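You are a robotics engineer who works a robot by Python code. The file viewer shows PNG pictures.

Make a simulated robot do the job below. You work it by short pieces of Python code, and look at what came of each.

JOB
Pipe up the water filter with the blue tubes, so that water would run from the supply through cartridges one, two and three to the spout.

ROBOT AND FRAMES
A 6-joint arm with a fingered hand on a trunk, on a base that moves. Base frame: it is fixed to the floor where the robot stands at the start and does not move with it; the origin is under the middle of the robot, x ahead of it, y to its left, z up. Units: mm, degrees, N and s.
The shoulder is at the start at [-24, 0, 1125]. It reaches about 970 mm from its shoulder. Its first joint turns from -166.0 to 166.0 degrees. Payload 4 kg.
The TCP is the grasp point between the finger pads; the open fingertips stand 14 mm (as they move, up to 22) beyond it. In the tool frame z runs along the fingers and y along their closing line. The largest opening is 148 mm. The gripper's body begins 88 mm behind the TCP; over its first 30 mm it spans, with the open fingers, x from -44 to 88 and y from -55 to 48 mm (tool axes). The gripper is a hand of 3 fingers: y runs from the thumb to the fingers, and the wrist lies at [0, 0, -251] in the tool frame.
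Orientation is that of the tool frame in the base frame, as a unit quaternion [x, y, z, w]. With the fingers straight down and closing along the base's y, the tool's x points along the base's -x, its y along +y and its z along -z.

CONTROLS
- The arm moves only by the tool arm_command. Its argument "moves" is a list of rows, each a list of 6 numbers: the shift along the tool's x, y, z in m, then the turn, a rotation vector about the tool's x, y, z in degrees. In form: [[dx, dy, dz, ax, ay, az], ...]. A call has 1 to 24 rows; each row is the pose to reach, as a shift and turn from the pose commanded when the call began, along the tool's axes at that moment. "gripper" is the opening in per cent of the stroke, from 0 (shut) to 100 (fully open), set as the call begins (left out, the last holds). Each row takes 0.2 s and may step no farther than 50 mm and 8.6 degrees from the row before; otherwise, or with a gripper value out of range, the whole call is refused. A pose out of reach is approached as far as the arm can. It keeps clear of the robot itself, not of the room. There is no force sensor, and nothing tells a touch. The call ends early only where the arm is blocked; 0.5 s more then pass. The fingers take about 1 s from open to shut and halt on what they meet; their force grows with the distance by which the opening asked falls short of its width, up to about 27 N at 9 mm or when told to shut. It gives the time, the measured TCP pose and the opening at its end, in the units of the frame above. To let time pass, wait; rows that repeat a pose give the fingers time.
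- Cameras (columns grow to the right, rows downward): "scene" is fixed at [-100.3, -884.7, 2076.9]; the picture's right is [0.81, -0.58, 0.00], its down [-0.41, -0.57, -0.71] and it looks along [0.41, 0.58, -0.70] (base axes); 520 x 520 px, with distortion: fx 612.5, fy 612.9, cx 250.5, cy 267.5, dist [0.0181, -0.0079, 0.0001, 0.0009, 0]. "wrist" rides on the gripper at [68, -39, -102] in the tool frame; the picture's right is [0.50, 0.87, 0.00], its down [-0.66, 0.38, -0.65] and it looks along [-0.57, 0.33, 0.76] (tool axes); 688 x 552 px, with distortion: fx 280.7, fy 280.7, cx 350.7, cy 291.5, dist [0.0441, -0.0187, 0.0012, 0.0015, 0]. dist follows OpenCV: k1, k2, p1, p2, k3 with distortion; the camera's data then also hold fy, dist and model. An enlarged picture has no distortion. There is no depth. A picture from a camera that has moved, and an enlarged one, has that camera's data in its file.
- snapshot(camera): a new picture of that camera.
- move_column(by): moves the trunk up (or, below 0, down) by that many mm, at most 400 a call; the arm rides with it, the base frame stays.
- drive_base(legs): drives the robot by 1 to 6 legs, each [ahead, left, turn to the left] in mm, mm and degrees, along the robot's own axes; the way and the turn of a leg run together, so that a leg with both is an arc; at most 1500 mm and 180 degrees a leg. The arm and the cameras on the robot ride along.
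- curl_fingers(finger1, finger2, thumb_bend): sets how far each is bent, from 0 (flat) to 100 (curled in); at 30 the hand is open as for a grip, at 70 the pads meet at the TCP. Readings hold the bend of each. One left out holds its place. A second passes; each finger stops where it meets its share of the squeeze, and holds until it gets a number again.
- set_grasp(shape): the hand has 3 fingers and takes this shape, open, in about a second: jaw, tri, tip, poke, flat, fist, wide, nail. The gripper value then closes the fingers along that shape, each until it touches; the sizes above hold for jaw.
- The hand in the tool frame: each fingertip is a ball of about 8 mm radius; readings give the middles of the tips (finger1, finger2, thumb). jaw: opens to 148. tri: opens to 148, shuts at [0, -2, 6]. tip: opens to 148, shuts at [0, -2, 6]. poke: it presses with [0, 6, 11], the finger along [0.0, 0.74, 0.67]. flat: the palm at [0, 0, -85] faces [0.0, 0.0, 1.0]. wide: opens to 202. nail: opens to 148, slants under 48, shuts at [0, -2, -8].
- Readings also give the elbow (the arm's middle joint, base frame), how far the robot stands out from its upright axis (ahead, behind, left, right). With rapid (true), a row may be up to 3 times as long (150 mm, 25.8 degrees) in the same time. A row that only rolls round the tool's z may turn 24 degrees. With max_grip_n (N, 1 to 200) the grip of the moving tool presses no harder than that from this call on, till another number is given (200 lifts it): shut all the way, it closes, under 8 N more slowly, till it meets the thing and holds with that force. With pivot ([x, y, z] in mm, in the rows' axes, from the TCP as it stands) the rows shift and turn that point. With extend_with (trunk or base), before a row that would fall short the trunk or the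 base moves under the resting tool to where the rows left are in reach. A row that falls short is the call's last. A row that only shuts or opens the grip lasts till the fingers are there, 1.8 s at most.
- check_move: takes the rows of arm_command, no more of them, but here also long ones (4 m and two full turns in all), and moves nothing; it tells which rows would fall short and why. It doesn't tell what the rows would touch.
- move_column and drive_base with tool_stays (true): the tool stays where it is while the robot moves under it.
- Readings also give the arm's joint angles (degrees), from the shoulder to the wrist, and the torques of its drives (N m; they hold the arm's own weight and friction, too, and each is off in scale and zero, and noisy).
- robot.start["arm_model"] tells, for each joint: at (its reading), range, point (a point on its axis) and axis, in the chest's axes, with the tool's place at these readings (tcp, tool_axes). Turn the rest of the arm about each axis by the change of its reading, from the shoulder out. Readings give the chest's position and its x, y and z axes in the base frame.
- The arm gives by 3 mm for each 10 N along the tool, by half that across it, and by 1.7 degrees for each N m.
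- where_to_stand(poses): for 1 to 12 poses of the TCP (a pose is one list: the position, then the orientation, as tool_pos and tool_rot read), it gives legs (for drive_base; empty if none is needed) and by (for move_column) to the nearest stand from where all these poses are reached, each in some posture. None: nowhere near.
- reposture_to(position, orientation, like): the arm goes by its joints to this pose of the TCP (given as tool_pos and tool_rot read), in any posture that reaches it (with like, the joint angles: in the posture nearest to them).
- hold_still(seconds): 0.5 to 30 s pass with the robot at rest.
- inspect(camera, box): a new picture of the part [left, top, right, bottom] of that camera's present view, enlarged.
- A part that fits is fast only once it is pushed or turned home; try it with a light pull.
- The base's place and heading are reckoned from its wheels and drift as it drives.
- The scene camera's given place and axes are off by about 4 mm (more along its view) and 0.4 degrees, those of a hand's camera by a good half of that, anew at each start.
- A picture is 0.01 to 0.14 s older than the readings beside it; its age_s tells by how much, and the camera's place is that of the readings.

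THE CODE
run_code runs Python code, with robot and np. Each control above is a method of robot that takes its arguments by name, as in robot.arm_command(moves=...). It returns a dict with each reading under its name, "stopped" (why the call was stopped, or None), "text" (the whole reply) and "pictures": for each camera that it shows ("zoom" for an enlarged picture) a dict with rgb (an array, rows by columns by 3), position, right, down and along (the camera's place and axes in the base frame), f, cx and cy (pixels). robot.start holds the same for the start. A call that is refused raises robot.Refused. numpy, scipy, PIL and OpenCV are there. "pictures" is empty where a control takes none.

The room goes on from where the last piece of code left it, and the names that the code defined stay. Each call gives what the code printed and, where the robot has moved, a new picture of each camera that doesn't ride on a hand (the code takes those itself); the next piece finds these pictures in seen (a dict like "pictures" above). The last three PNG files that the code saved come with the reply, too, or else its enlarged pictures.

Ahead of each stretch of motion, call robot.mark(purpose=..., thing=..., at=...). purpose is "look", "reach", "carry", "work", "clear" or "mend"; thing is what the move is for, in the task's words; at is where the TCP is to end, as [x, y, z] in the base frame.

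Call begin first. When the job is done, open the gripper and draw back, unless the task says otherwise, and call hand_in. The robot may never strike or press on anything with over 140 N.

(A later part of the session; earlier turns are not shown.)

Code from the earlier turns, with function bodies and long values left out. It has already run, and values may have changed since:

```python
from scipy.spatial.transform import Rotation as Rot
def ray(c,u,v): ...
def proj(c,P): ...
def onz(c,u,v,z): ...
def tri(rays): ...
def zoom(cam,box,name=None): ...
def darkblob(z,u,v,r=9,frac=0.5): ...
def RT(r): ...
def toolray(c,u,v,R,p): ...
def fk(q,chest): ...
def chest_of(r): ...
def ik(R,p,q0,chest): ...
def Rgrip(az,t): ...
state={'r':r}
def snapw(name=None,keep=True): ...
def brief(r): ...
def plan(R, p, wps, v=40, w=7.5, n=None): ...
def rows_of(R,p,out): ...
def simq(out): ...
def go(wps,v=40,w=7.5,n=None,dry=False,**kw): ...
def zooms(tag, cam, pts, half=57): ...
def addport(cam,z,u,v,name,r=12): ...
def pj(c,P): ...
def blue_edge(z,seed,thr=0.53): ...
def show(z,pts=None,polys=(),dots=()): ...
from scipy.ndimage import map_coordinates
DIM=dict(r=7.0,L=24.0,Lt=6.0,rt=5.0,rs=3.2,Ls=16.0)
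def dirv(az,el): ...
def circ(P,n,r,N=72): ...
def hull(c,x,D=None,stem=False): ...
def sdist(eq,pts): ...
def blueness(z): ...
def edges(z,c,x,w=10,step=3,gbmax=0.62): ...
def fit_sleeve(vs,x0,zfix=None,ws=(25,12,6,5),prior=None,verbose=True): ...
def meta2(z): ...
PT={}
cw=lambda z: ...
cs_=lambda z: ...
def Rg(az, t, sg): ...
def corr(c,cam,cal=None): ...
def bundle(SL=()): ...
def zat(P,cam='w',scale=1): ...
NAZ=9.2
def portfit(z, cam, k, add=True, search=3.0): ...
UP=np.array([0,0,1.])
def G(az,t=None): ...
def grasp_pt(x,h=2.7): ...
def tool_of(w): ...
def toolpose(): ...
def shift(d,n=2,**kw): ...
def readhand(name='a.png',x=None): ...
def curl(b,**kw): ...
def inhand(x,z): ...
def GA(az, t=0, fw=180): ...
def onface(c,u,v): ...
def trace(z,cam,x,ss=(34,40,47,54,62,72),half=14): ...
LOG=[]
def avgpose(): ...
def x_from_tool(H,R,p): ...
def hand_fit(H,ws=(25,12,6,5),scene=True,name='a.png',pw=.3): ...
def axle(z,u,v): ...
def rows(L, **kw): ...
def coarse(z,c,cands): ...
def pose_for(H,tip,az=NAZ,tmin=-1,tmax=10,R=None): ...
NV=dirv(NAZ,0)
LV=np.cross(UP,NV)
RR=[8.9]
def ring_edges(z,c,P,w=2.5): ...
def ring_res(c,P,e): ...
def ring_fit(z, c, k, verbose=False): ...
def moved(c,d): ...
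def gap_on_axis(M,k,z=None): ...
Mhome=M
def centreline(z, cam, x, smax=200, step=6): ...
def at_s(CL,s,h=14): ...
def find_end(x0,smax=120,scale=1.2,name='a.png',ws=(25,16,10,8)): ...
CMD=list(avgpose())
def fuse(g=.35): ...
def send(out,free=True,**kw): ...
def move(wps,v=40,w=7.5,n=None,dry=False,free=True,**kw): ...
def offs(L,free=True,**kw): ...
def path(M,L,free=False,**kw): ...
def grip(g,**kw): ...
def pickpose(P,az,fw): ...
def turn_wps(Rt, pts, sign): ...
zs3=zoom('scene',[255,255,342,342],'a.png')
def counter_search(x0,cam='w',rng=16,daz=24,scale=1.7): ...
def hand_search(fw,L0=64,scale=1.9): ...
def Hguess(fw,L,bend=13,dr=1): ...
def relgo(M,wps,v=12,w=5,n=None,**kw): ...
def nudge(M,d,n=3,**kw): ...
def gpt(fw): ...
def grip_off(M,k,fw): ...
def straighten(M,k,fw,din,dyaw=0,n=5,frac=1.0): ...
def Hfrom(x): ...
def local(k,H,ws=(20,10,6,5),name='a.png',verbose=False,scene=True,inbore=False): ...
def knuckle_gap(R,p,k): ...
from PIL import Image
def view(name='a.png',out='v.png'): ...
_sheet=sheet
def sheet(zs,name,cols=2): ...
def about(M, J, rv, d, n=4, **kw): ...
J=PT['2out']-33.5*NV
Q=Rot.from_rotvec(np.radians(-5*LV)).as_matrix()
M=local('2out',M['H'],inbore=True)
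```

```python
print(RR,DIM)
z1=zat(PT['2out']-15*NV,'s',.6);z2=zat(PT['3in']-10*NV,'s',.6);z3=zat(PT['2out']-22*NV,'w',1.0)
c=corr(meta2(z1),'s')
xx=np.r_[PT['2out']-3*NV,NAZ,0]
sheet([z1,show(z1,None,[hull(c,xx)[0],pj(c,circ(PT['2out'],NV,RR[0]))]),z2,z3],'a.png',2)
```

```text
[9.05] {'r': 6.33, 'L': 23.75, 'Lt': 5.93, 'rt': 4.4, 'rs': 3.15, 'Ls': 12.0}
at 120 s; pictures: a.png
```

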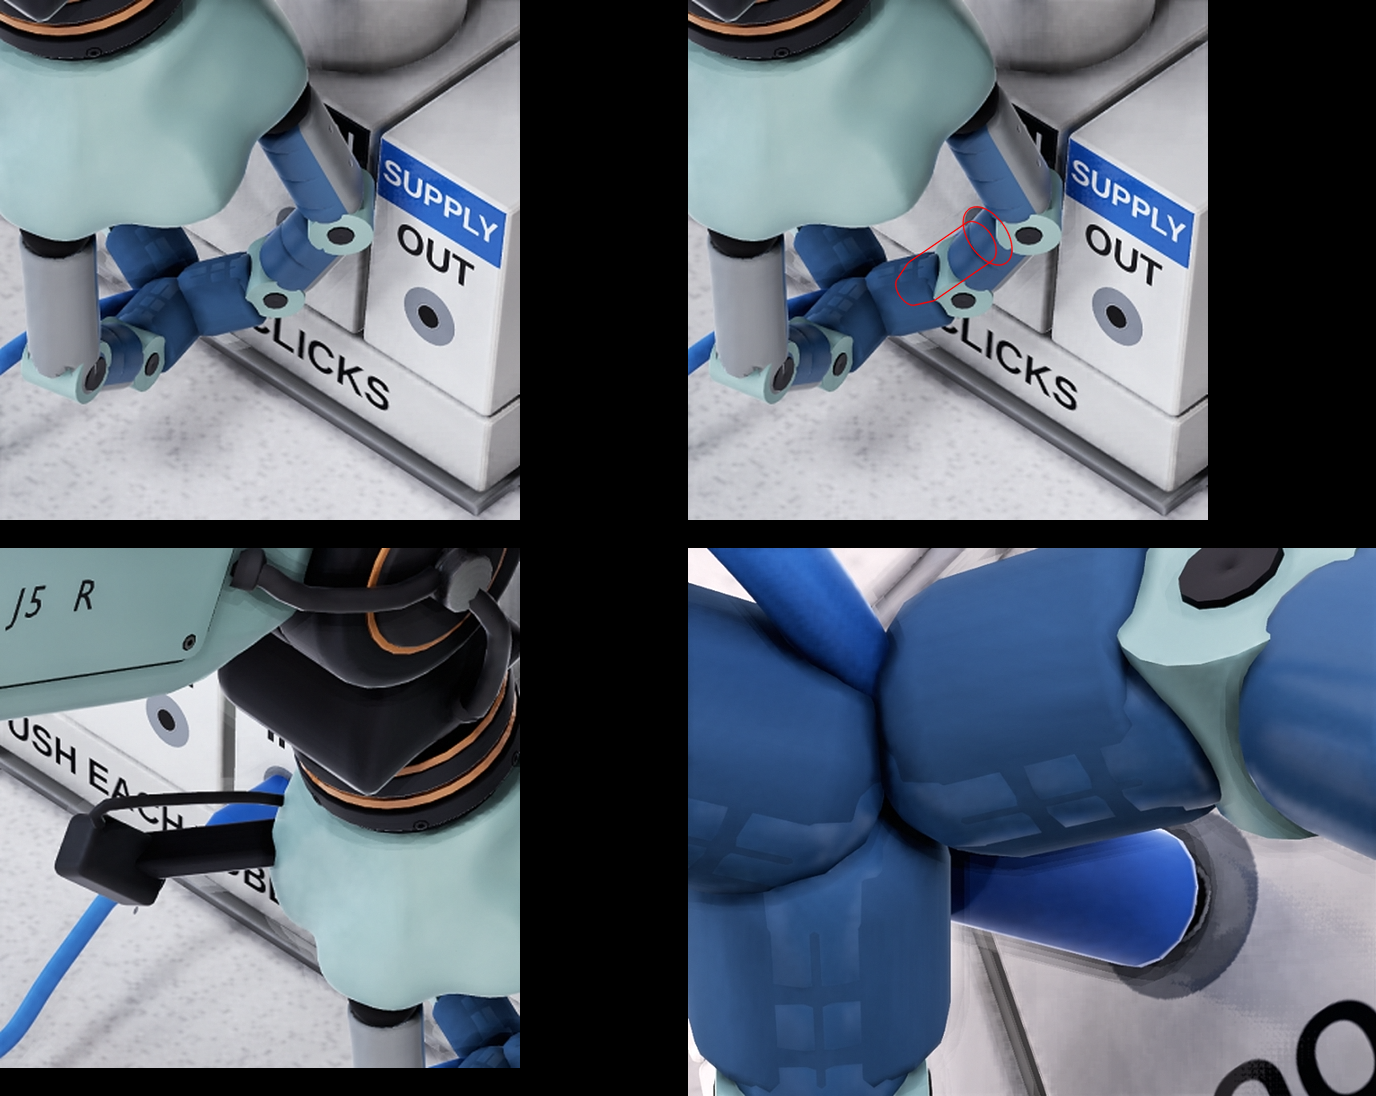

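```python
import os,glob,time
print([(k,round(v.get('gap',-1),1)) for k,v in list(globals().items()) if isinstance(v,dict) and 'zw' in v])
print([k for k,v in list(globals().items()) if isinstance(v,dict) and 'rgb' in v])
print(sorted([(int(time.time()-os.path.getmtime(f)),f) for f in glob.glob('*.png')]))
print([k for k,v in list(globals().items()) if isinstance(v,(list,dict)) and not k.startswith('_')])
```

```text
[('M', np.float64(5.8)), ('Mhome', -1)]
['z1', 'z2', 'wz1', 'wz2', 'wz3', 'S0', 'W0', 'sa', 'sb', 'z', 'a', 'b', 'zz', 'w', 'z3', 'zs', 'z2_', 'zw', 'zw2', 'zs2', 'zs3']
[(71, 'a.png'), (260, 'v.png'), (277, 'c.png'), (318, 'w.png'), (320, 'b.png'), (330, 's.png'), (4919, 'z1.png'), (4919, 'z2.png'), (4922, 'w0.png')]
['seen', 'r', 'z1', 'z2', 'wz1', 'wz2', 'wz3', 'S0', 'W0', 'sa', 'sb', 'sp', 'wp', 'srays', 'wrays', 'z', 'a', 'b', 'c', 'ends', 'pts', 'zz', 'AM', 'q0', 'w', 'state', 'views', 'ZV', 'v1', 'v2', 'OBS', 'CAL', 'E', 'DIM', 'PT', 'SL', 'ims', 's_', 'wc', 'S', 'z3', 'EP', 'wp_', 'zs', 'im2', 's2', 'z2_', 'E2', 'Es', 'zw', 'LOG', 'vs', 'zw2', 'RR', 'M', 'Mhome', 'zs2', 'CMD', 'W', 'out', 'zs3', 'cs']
at 120 s; pictures: none, as the robot has not moved
```

```python
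print({k:(v if not isinstance(v,dict) else '...') for k,v in Mhome.items()})
print(len(LOG),[type(l) for l in LOG[:3]])
sheet([Mhome['zw'],Mhome['zs'],M['zw'],zs3],'a.png',2)
```

```text
{'x': array([737.44, 210.96, 964.74,   6.26,   3.79]), 'H': (array([-58.9 , -23.16,   0.84]), array([-0.93, -0.36, -0.01])), 'R': array([[-0.89, -0.46,  0.05],
       [-0.46,  0.89,  0.01],
       [-0.05, -0.02, -1.  ]]), 'p': array([674.52, 204.56, 962.19]), 'tip': array([750.33, 212.37, 965.6 ]), 'e': array([16.06,  0.01,  0.41]), 'zw': '...', 'zs': '...'}
0 []
at 120 s; pictures: a.png
```

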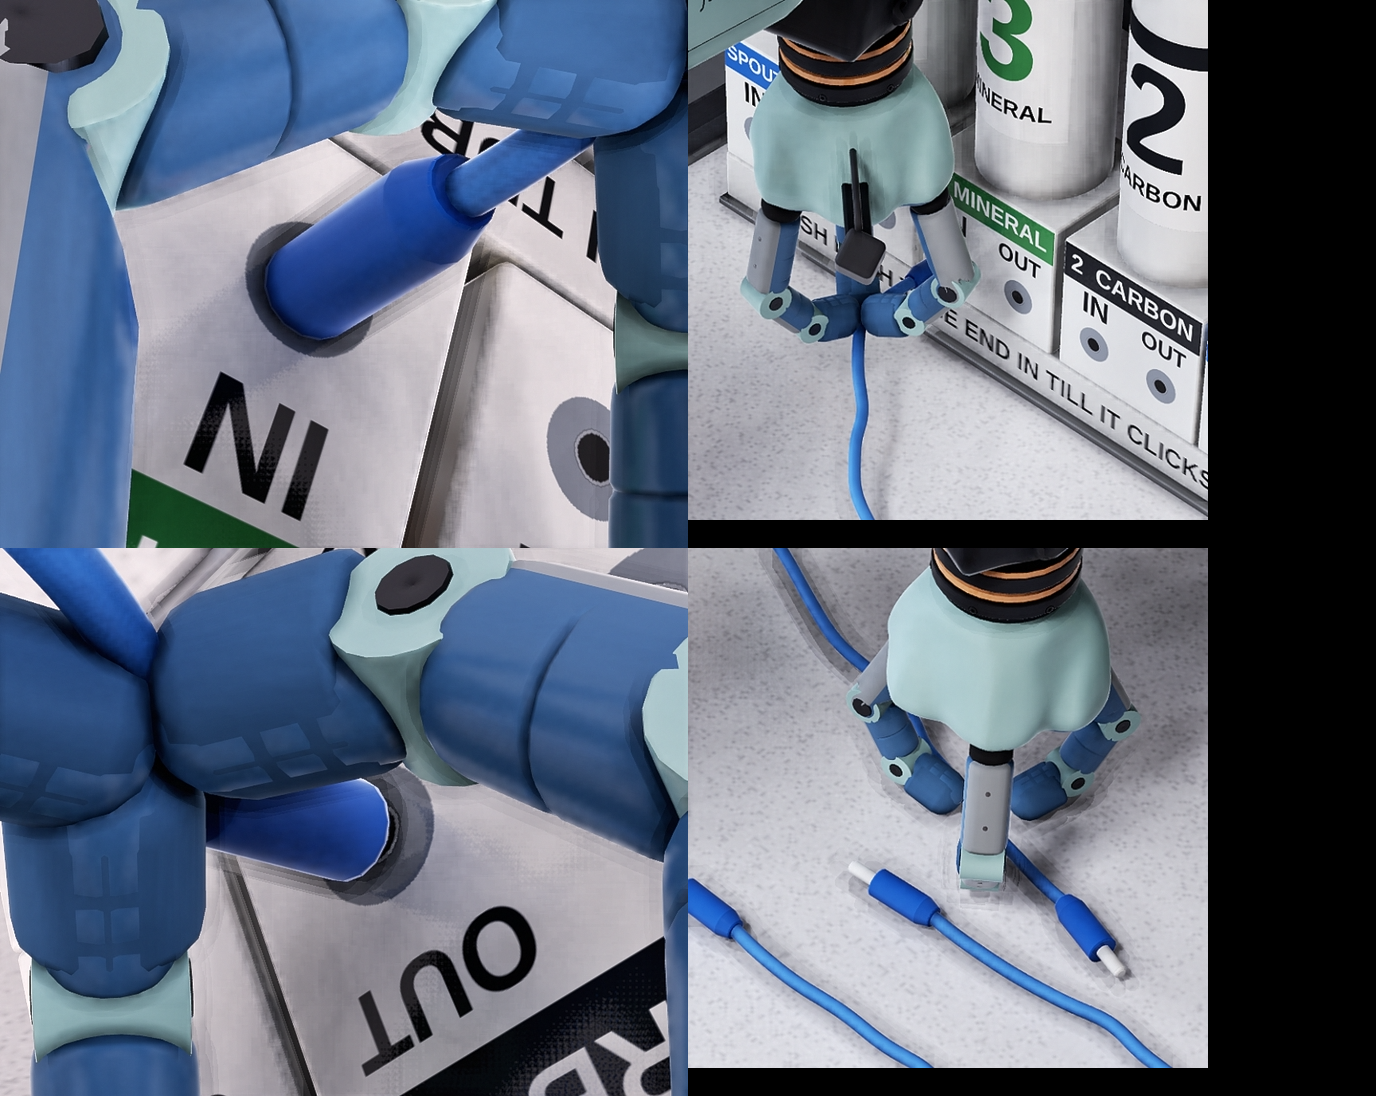

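```python
r=path(M,[(.3,-.7,-.8),(.7,-1.4,-1.7),(1.2,-2,-2.5)])
M=local('2out',M['H'],inbore=True)
print(grip_off(M,'2out',120))
```

```text
{'stopped': None, 'clock': 120.7, 'tool_pos': [717.0, 74.2, 963.7], 'bend': [73.0, 76.0, 63.0], 'fingertips': [[9.3, 3.0, -6.9], [-5.3, -2.1, -8.6], [0.1, -7.6, -9.3]], 'joint angles': [-6.4, 24.0, 0.0, 76.2, -0.5, 49.9, -13.7], 'joint torques': [2.08, -17.73, 0.37, -15.22, -0.9, -4.51, 0.03]}
cmd [722.71  72.5  962.87] reading-cmd [-5.87  0.84  1.71] opening 0.0
2out tip (in,left,up) [ 6.4  -0.36 -0.46] front gap 5.6 yaw -1.4 el -5.1 | cam [ 1.62  0.57 -2.53] rings ['3out', '2in'] edges 97 0
  in hand [-7.09 30.87  7.72] yaw 102.4 droop 24.1  TCP to face 38.0  knuckle to face 5.4
[-37.41   4.34  -0.63]
at 122 s; pictures: scene, a.png
```

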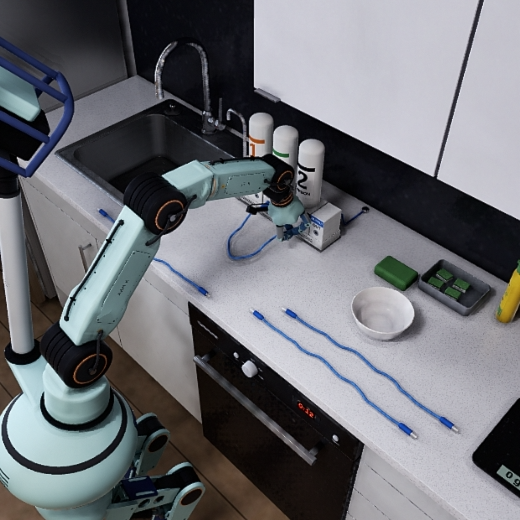

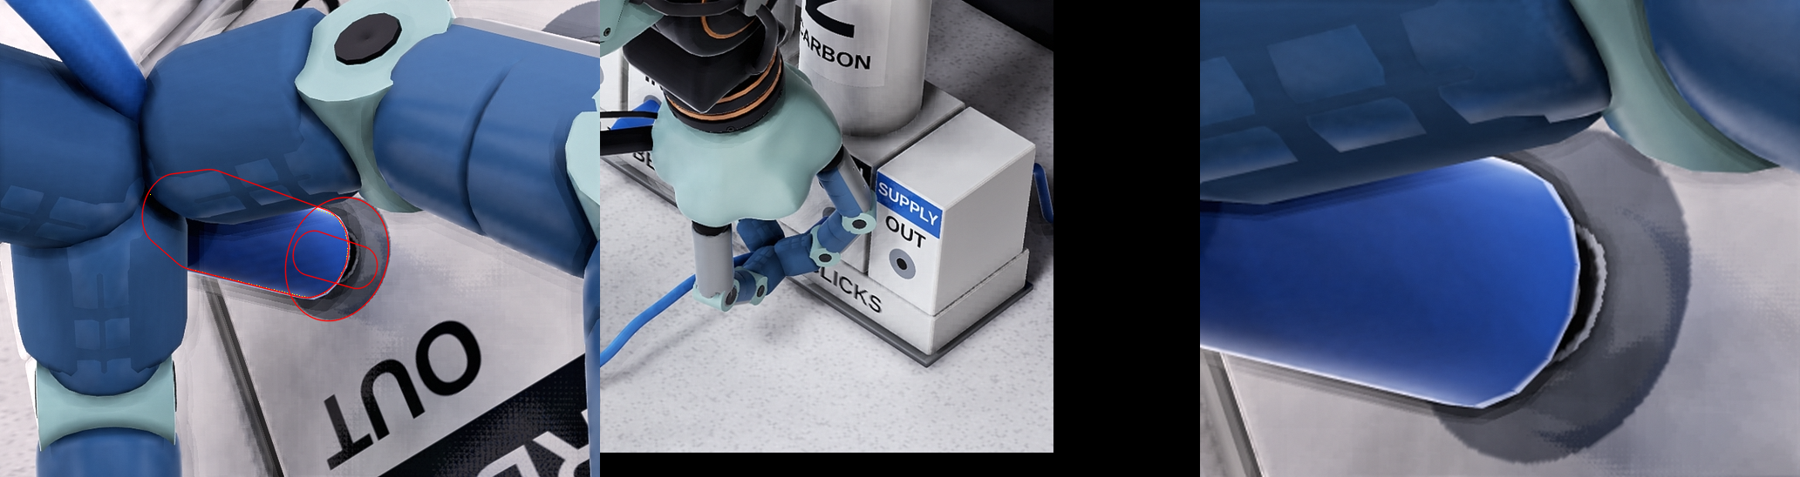

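```python
R,p=M['R'],M['p']
kn=p+R@(52.5*dirv(150,0)+[0,0,-41])
print('knuckle rel port',(kn-PT['2out'])@NV,(kn-PT['2out'])@LV,(kn-PT['2out'])[2])
z1=zat(kn,'w',1.2);z2=zat(kn,'s',.45)
w_=robot.snapshot(camera='wrist')['pictures']['wrist']
sheet([z1,z2,w_,zat(p,'s',.45)],'a.png',2)
```

```text
knuckle rel port -18.849631902338388 -38.60358467874507 47.578328455413384
at 122 s; pictures: a.png
```

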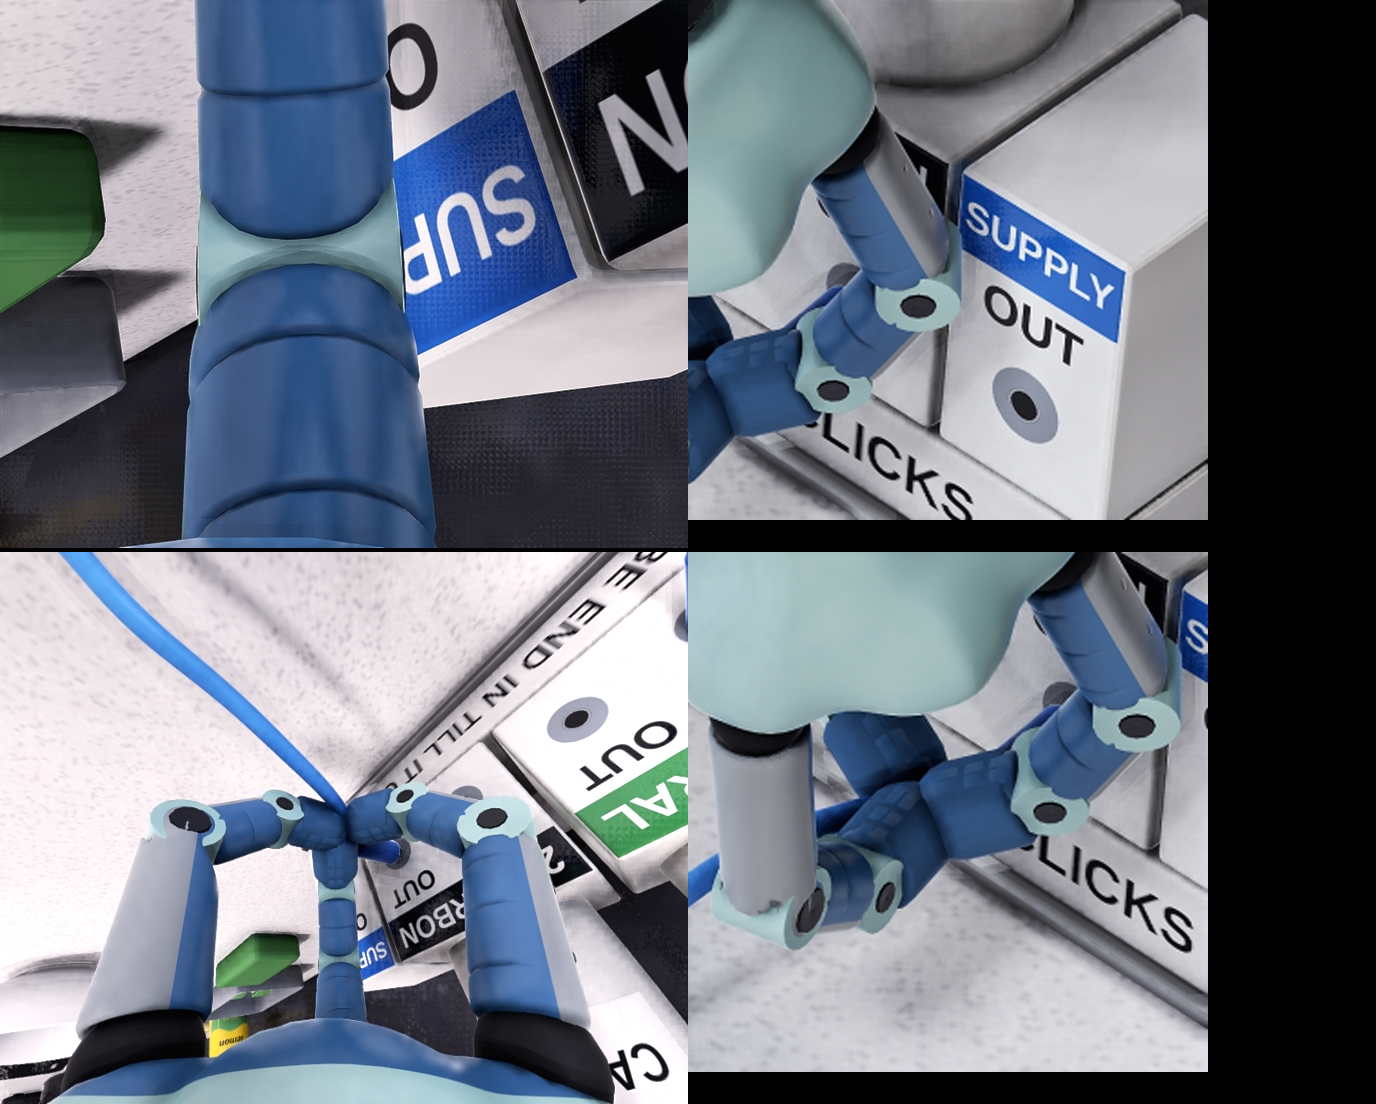

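```python
r=path(M,[(.2,1.2,.2),(.6,2.4,.4),(1.5,3,.5),(2.5,3,.5)])
M=local('2out',M['H'],inbore=True)
print(grip_off(M,'2out',120))
```

```text
{'stopped': None, 'clock': 123.0, 'tool_pos': [719.0, 75.4, 964.6], 'bend': [73.0, 76.0, 63.0], 'fingertips': [[9.3, 3.0, -6.9], [-5.3, -2.1, -8.6], [0.1, -7.6, -9.3]], 'joint angles': [-6.6, 24.2, 0.0, 75.8, -0.7, 50.1, -13.3], 'joint torques': [1.75, -17.73, 0.16, -15.67, -0.88, -4.76, 0.02]}
cmd [724.7   75.86 963.37] reading-cmd [-5.24 -1.07  1.2 ] opening 0.0
2out tip (in,left,up) [ 6.95 -0.38 -0.42] front gap 5.0 yaw -2.2 el -4.0 | cam [-0.46  1.28 -1.2 ] rings ['3out', '2in'] edges 89 0
  in hand [-8.88 29.38  7.98] yaw 103.3 droop 22.9  TCP to face 36.5  knuckle to face 3.8
[-35.89   6.54  -0.14]
at 123 s; pictures: scene, a.png
```

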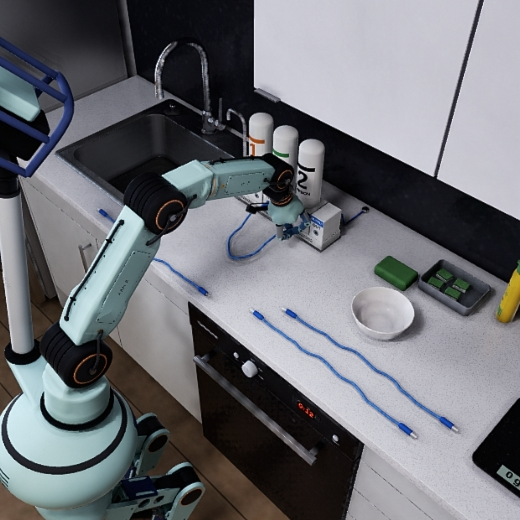

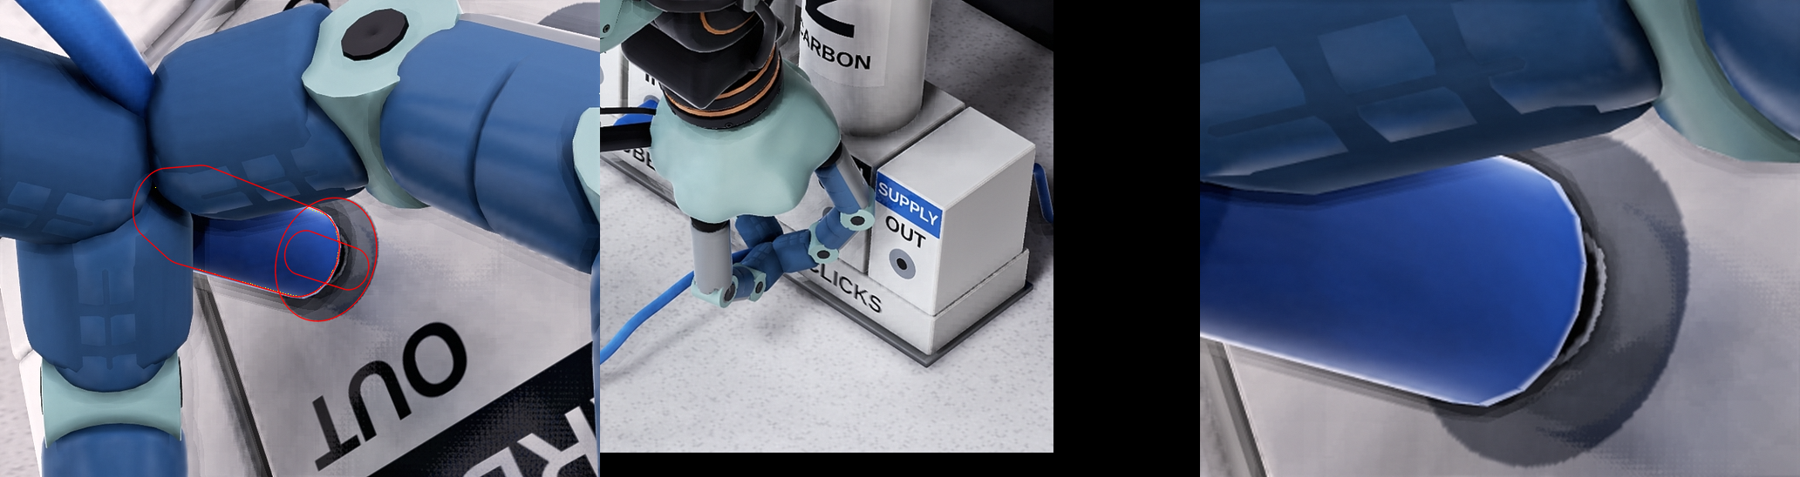

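```python
LOGS=[('s7',M,state['r']['joint torques'],[a.copy() for a in CMD])]
robot.mark(purpose='mend',thing='blue tube',at=[float(v) for v in CMD[1]-12*NV])
J=PT['2out']-33*NV
r=about(M,J,3*LV,(-13,-1,1),n=5,gripper=0,max_grip_n=15)
M=local('2out',(M['H'][0]+np.array([0,5,1]),dirv(100,13)),inbore=True)
print(grip_off(M,'2out',120))
LOGS.append(('s8',M,state['r']['joint torques'],[a.copy() for a in CMD]))
```

```text
{'stopped': None, 'clock': 124.4, 'tool_pos': [712.0, 72.5, 965.2], 'bend': [73.0, 76.0, 64.0], 'fingertips': [[10.1, 3.9, -7.3], [-5.9, -0.4, -8.9], [-0.2, -7.5, -7.7]], 'joint angles': [-6.5, 24.4, 0.0, 74.7, -0.7, 53.7, -13.5], 'joint torques': [-0.09, -16.97, 0.26, -9.53, -0.4, -1.05, 0.11]}
cmd [711.93  72.78 964.56] reading-cmd [-0.34 -0.46  0.14] opening 0.0
2out tip (in,left,up) [9.15 0.53 0.55] front gap 2.8 yaw 5.3 el 3.9 | cam [-0.11  0.62 -0.49] rings ['3out', '2out'] edges 123 0
  in hand [-9.98 40.03 10.61] yaw 95.5 droop 12.1  TCP to face 45.3  knuckle to face 10.2
[-44.61   4.98   0.26]
at 124 s; pictures: scene, a.png
```

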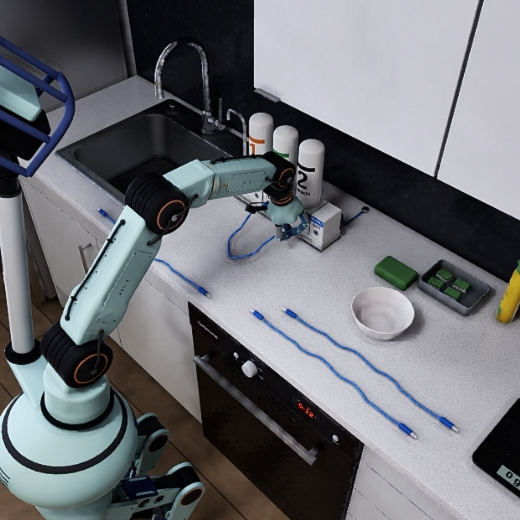

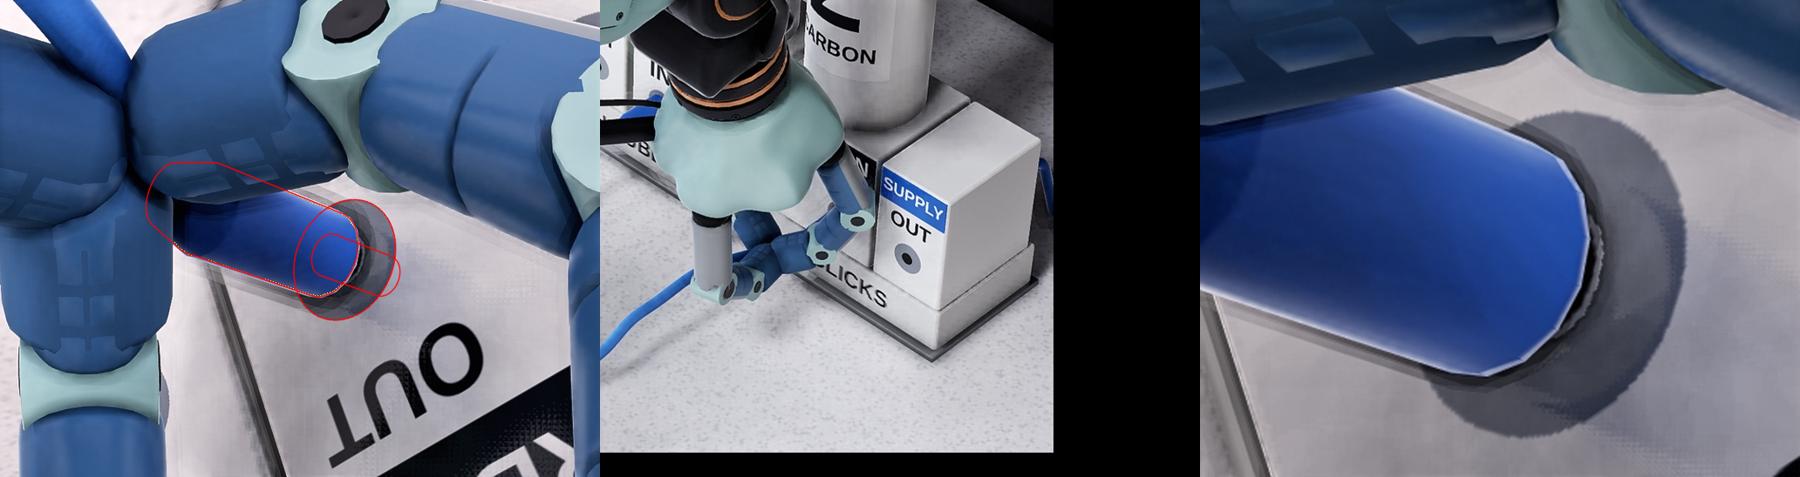

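```python
def forkpose(k,back,t=27,fw=97,F=(0,6.6,-7),off=(0,0)):
    R=GA(NAZ,t,fw);return R,PT[k]-back*NV+off[0]*LV+off[1]*UP-R@np.array(F,float)
def rel(k,P): 
    e=np.array(P)-PT[k];return np.array([e@NV,e@LV,e[2]])
Rf,pf=forkpose('2out',41)
print(rel('2out',M['p']),rel('2out',pf),knuckle_gap(Rf,pf,'2out'))
robot.mark(purpose='mend',thing='blue tube',at=[float(v) for v in pf])
out=plan(M['R'],M['p'],[(Rf,pf)],6,4);R,p=CMD
out=[(R,p)]+[(R@M['R'].T@a,p+R@M['R'].T@(b-M['p'])) for a,b in out]
print(len(out))
r=send(out,True,gripper=14)
M=local('2out',Hfrom(np.r_[PT['2out']-3*NV,NAZ,0]),inbore=True)
T=np.array(r['fingertips']);print([rel('2out',M['p']+M['R']@t) for t in T])
```

```text
[-45.3    1.67  -1.49] [-43.66  -0.8   -9.21] 19.498644049606796
6
{'stopped': None, 'clock': 126.7, 'tool_pos': [713.6, 71.1, 956.3], 'bend': [70.0, 70.0, 58.0], 'fingertips': [[16.2, 10.2, -7.7], [-16.0, 8.8, -7.3], [0.1, -18.1, -7.6]], 'joint angles': [-5.8, 19.1, 0.0, 87.9, 1.2, 35.1, -11.6], 'joint torques': [-0.4, -16.34, 0.38, -10.58, 0.08, -1.11, -0.07]}
cmd [713.66  70.55 956.87] reading-cmd [-0.8  -0.12  0.09] opening 21.0
2out tip (in,left,up) [7.93 0.24 0.28] front gap 4.1 yaw -1.1 el 2.1 | cam [ 0.22  0.96 -0.62] rings ['3out', '2in', '2out'] edges 84 34
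  in hand [-3.94 39.23 10.46] yaw 98.4 droop 24.5  TCP to face 44.0  knuckle to face 19.6
[array([-40.21,  16.8 ,   2.08]), array([-37.66, -15.32,   2.75]), array([-63.45,  -2.66,  -9.81])]
at 127 s; pictures: scene, a.png
```

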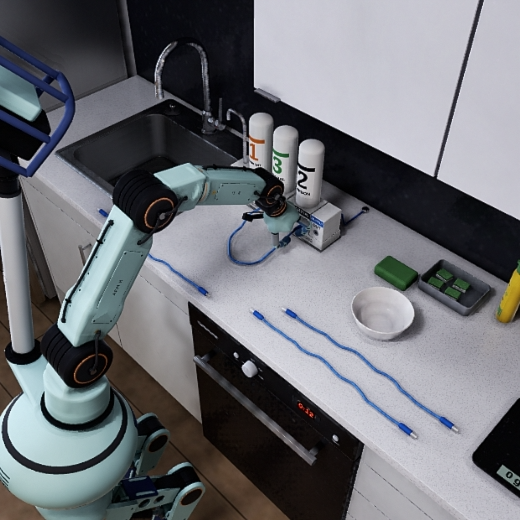

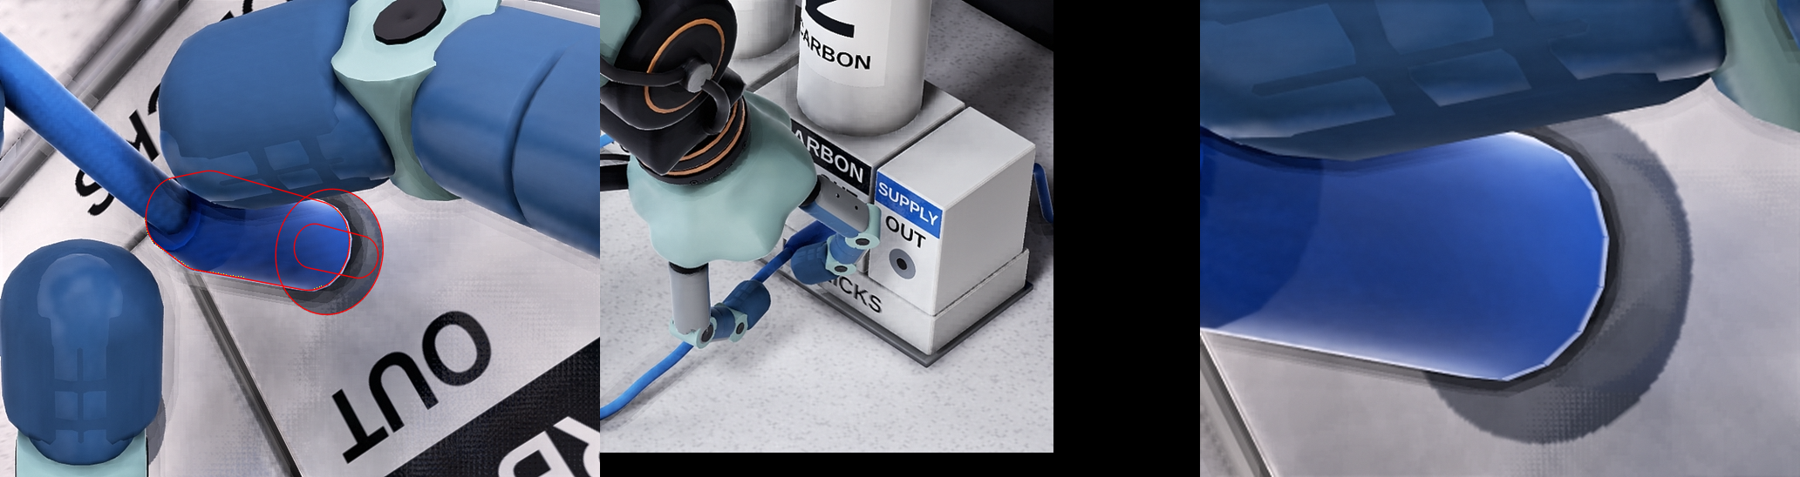

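```python
sheet([zat(M['p'],'w',2.2),zat(M['p']-10*NV,'s',.55)],'a.png',2)
```

```text
at 127 s; pictures: a.png
```

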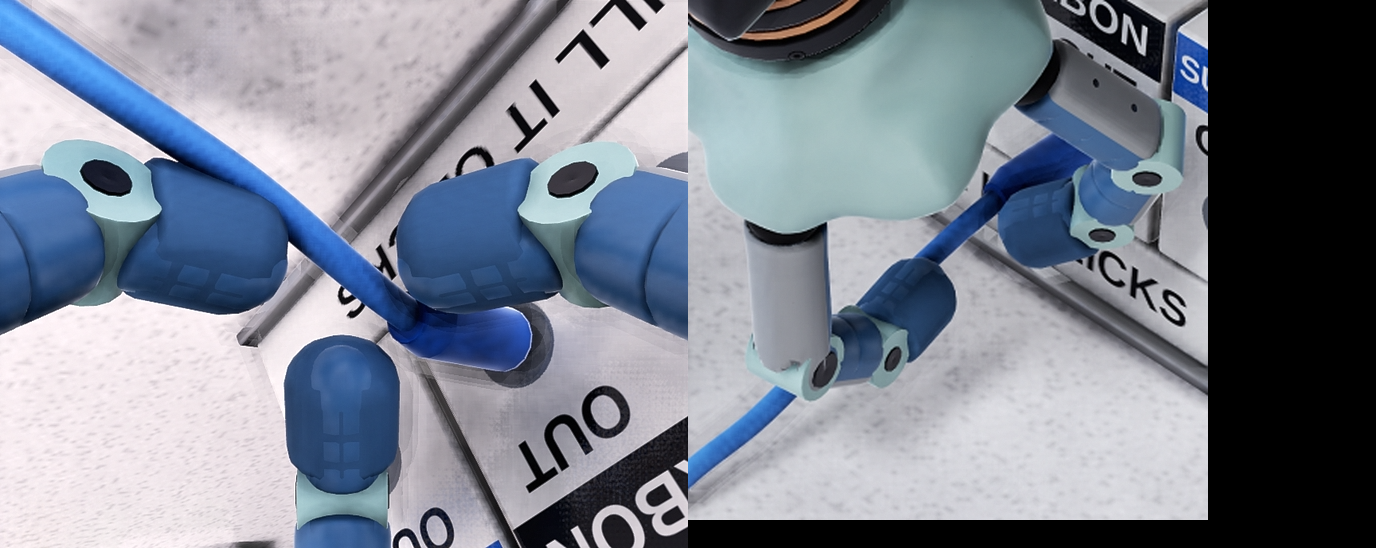

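```python
robot.mark(purpose='work',thing='blue tube',at=[float(v) for v in CMD[1]+10*NV])
r=path(M,[(0,0,-1),(0.5,0,-1.5),(2.5,0,-1.5),(4.5,0,-1.5),(6.5,0,-1.5),(8.5,0,-1.5)],gripper=7,max_grip_n=200)
M=local('2out',Hfrom(np.r_[PT['2out']-3*NV,NAZ,0]),inbore=True)
T=np.array(r['fingertips']);print([rel('2out',M['p']+M['R']@t) for t in T])
```

```text
{'stopped': None, 'clock': 128.6, 'tool_pos': [718.7, 72.1, 956.2], 'bend': [73.0, 75.0, 60.0], 'fingertips': [[9.5, 4.3, -8.9], [-7.9, 2.3, -11.0], [0.1, -14.2, -7.7]], 'joint angles': [-5.8, 20.2, 0.0, 86.3, 1.2, 35.7, -11.6], 'joint torques': [-0.54, -17.28, 0.64, -13.12, 0.0, -3.04, -0.02]}
cmd [722.05  71.91 955.37] reading-cmd [-3.21 -0.92  0.56] opening 9.2
2out tip (in,left,up) [8.13 0.01 0.21] front gap 3.9 yaw 0.7 el 2.3 | cam [-0.29  1.46 -0.12] rings ['3out', '2in'] edges 93 29
  in hand [-3.53 34.44  7.08] yaw 96.5 droop 24.5  TCP to face 37.9  knuckle to face 13.6
[array([-39.23,   8.96,  -0.19]), array([-39.97,  -8.56,   1.71]), array([-54.  ,  -2.68,  -9.04])]
at 129 s; pictures: scene, a.png
```

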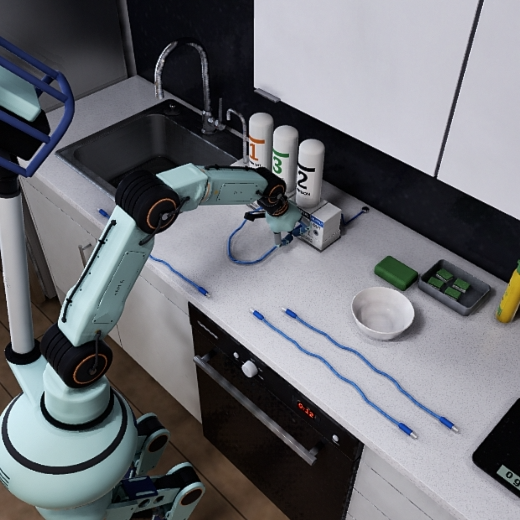

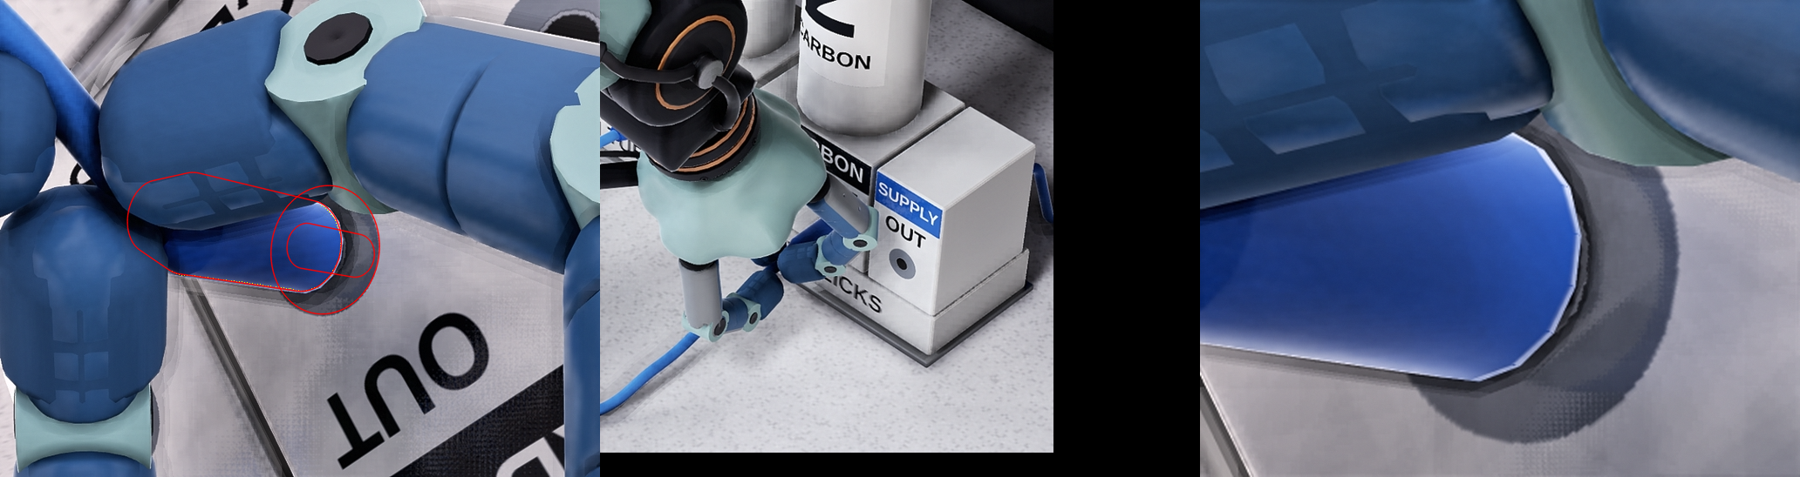

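```python
r=path(M,[(1.5,0,0),(3.5,0,0),(5.5,0,0),(7,0,0)])
M=local('2out',M['H'],inbore=True)
T=np.array(r['fingertips']);print([rel('2out',M['p']+M['R']@t) for t in T])
```

```text
{'stopped': None, 'clock': 129.9, 'tool_pos': [723.9, 73.2, 955.9], 'bend': [73.0, 73.0, 59.0], 'fingertips': [[10.5, 3.1, -9.0], [-10.8, 4.0, -9.0], [-0.4, -16.8, -7.3]], 'joint angles': [-5.9, 21.2, 0.0, 84.5, 1.1, 36.7, -11.6], 'joint torques': [-2.27, -15.91, 0.07, -14.79, 0.47, -3.97, -0.02]}
cmd [728.96  73.03 955.37] reading-cmd [-5.28 -0.65  0.44] opening 11.1
2out tip (in,left,up) [10.22 -0.33  0.61] front gap 1.7 yaw -1.9 el 4.1 | cam [0.66 0.44 0.22] rings ['3out', '2in'] edges 64 40
  in hand [-2.72 31.32  5.87] yaw 99.4 droop 22.6  TCP to face 32.4  knuckle to face 8.1
[array([-34.94,   9.57,  -0.25]), array([-31.71, -11.44,   1.29]), array([-50.57,  -3.74, -10.06])]
at 130 s; pictures: scene, a.png
```

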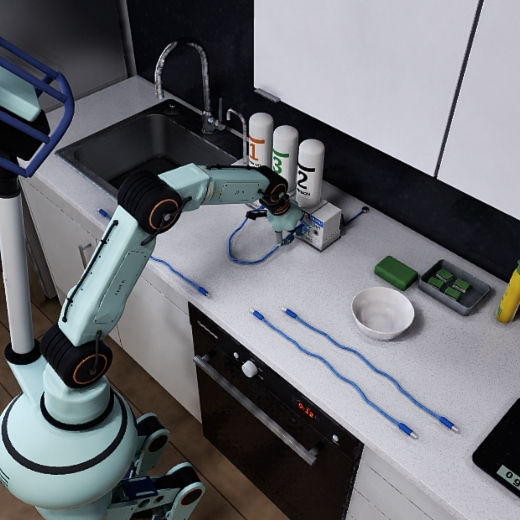

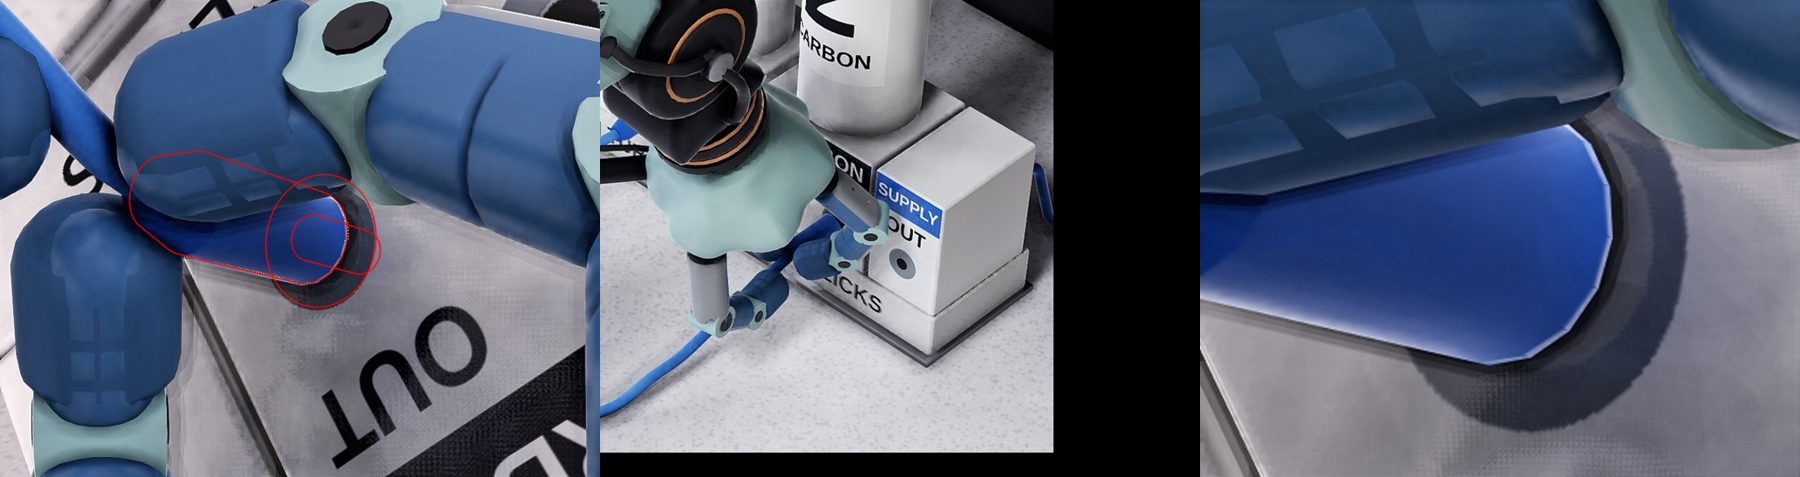

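```python
r=path(M,[(1,-.6,.5),(2.5,-1.2,1),(4,-1.5,1.2)])
M=local('2out',M['H'],inbore=True)
T=np.array(r['fingertips']);print([rel('2out',M['p']+M['R']@t) for t in T])
```

```text
{'stopped': None, 'clock': 131.0, 'tool_pos': [727.1, 71.3, 957.8], 'bend': [74.0, 74.0, 59.0], 'fingertips': [[10.5, 2.1, -8.9], [-10.1, 2.2, -9.3], [-0.2, -16.3, -7.2]], 'joint angles': [-5.8, 21.6, 0.0, 83.6, 1.3, 37.3, -11.8], 'joint torques': [-1.09, -17.68, 0.14, -17.01, 0.24, -5.57, 0.0]}
cmd [733.15  72.19 956.57] reading-cmd [-5.89 -0.64  1.09] opening 10.9
2out tip (in,left,up) [10.89 -0.16  0.66] front gap 1.1 yaw -1.0 el 4.0 | cam [-0.56 -0.07 -0.76] rings ['3out', '2in'] edges 62 43
  in hand [-1.73 29.5   5.59] yaw 98.5 droop 22.6  TCP to face 29.9  knuckle to face 5.5
[array([-33.28,   8.63,  -0.04]), array([-30.99, -11.79,   1.46]), array([-47.6 ,  -4.32,  -9.16])]
at 131 s; pictures: scene, a.png
```

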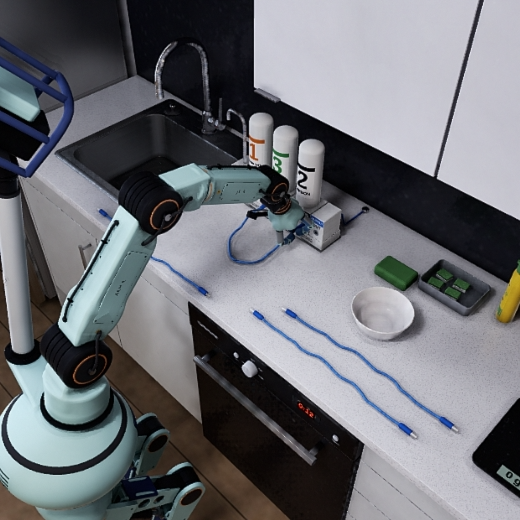

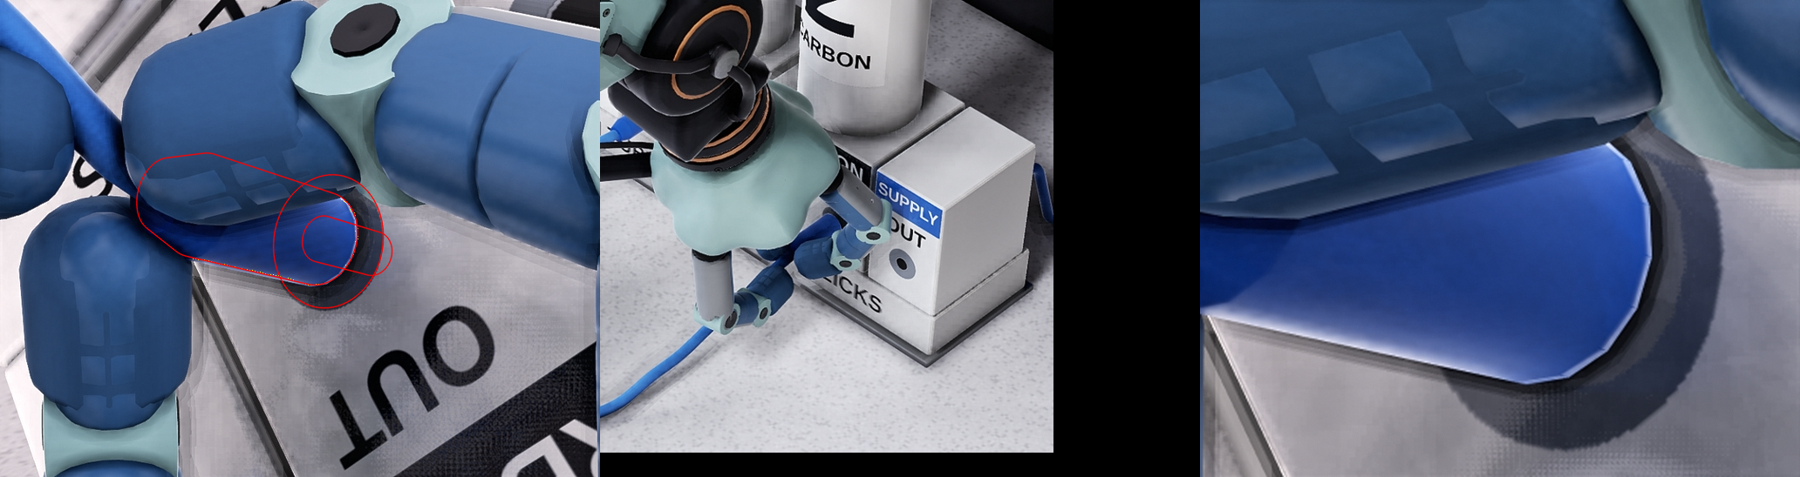

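```python
def radial(z,k,cam='w',name='a.png'):
    c=corr(meta2(z),cam);P=PT[k]
    v=P-c['position'];vt=v-(v@NV)*NV;th=np.degrees(np.arctan2(np.linalg.norm(vt),v@NV));u=vt/np.linalg.norm(vt);w=np.cross(NV,u)
    g=np.arange(-14,14.01,.05);A,B=np.meshgrid(g,g);Q=P+A.reshape(-1,1)*u+B.reshape(-1,1)*w;q=pj(c,Q)
    im=np.stack([map_coordinates(z['rgb'][:,:,i].astype(float),[q[:,1],q[:,0]],order=1) for i in range(3)],-1).reshape(len(g),len(g),3)
    im=(255*(im/255)**.6).astype(np.uint8).copy()
    import cv2
    for x in range(-14,15): cv2.line(im,(int((x+14)*20),276),(int((x+14)*20),284 if x%5 else 292),(255,0,0),1)
    print(k,'view angle %.1f tan %.2f'%(th,np.tan(np.radians(th))));return im
zz=zat(PT['2out'],'w',.6)
sheet([radial(Mhome['zw'],'3in'),radial(zz,'2out'),radial(LOGS[1][1]['zw'],'2out')],'a.png',3)
```

```text
3in view angle 43.0 tan 0.93
2out view angle 37.1 tan 0.76
2out view angle 40.4 tan 0.85
at 131 s; pictures: a.png
```

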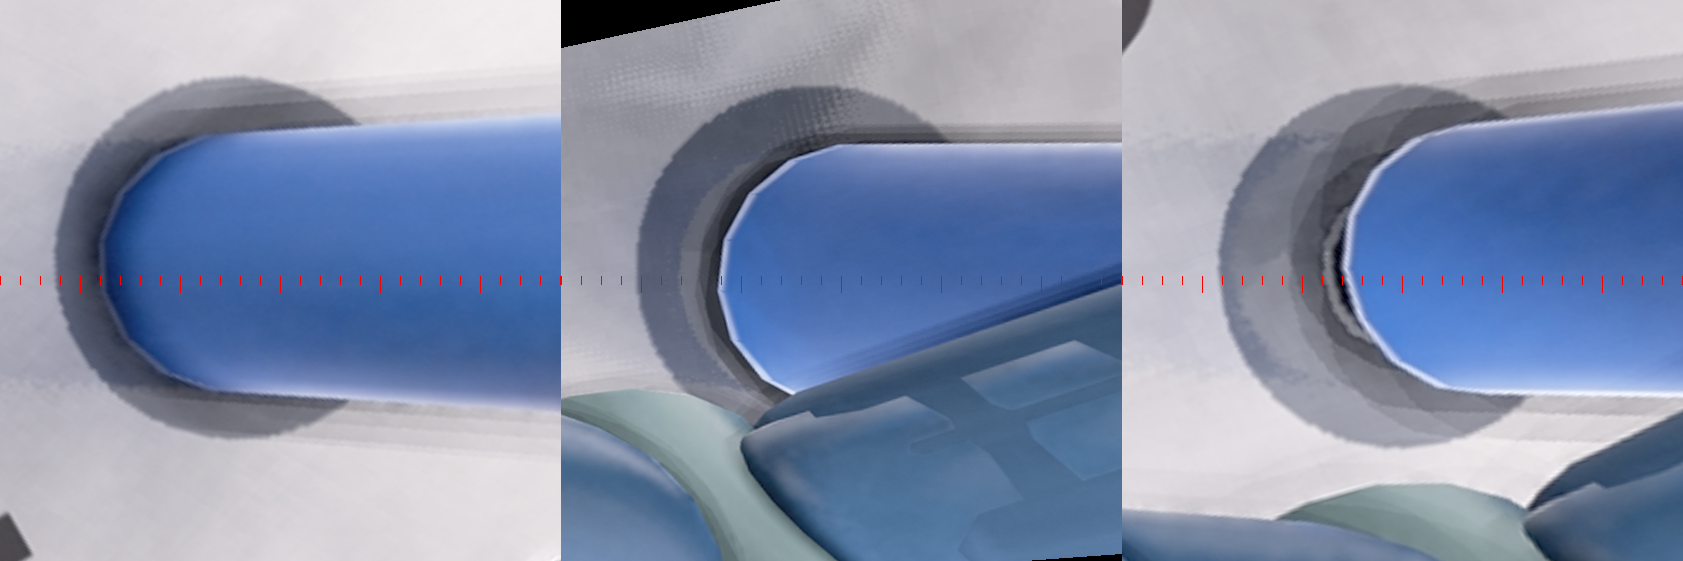

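```python
def margin(k,z=None,cam='w',name='a.png',extra=[]):
    z=z or zat(PT[k],cam,.6);im=radial(z,k,cam);sheet([im]+extra,name,3)
r=path(M,[(.2,0,1),(.5,-.3,2),(1,-.3,2.7)])
M=local('2out',M['H'],inbore=True)
T=np.array(r['fingertips']);print([rel('2out',M['p']+M['R']@t) for t in T])
margin('2out',extra=[M['zw'],zat(PT['2out']-15*NV,'s',.45)])
```

```text
{'stopped': None, 'clock': 131.9, 'tool_pos': [728.0, 70.4, 957.4], 'bend': [73.0, 73.0, 59.0], 'fingertips': [[12.5, 1.2, -8.3], [-10.7, 2.5, -7.5], [-0.2, -16.3, -7.2]], 'joint angles': [-5.7, 21.7, 0.0, 83.2, 1.4, 37.7, -12.0], 'joint torques': [0.03, -18.13, 0.37, -17.27, 0.24, -5.04, 0.08]}
cmd [734.18  72.05 959.27] reading-cmd [-6.56 -1.52 -0.84] opening 10.4
2out tip (in,left,up) [12.99  0.7   2.29] front gap -1.2 yaw 2.1 el 10.6 | cam [ 1.24  0.29 -1.16] rings ['3out', '2in'] edges 60 29
  in hand [-0.65 29.71  6.99] yaw 95.2 droop 15.9  TCP to face 28.4  knuckle to face 3.9
[array([-32.44,   9.61,   0.45]), array([-28.24, -13.23,   1.57]), array([-46.01,  -5.22,  -7.59])]
2out view angle 37.3 tan 0.76
at 132 s; pictures: scene, a.png
```

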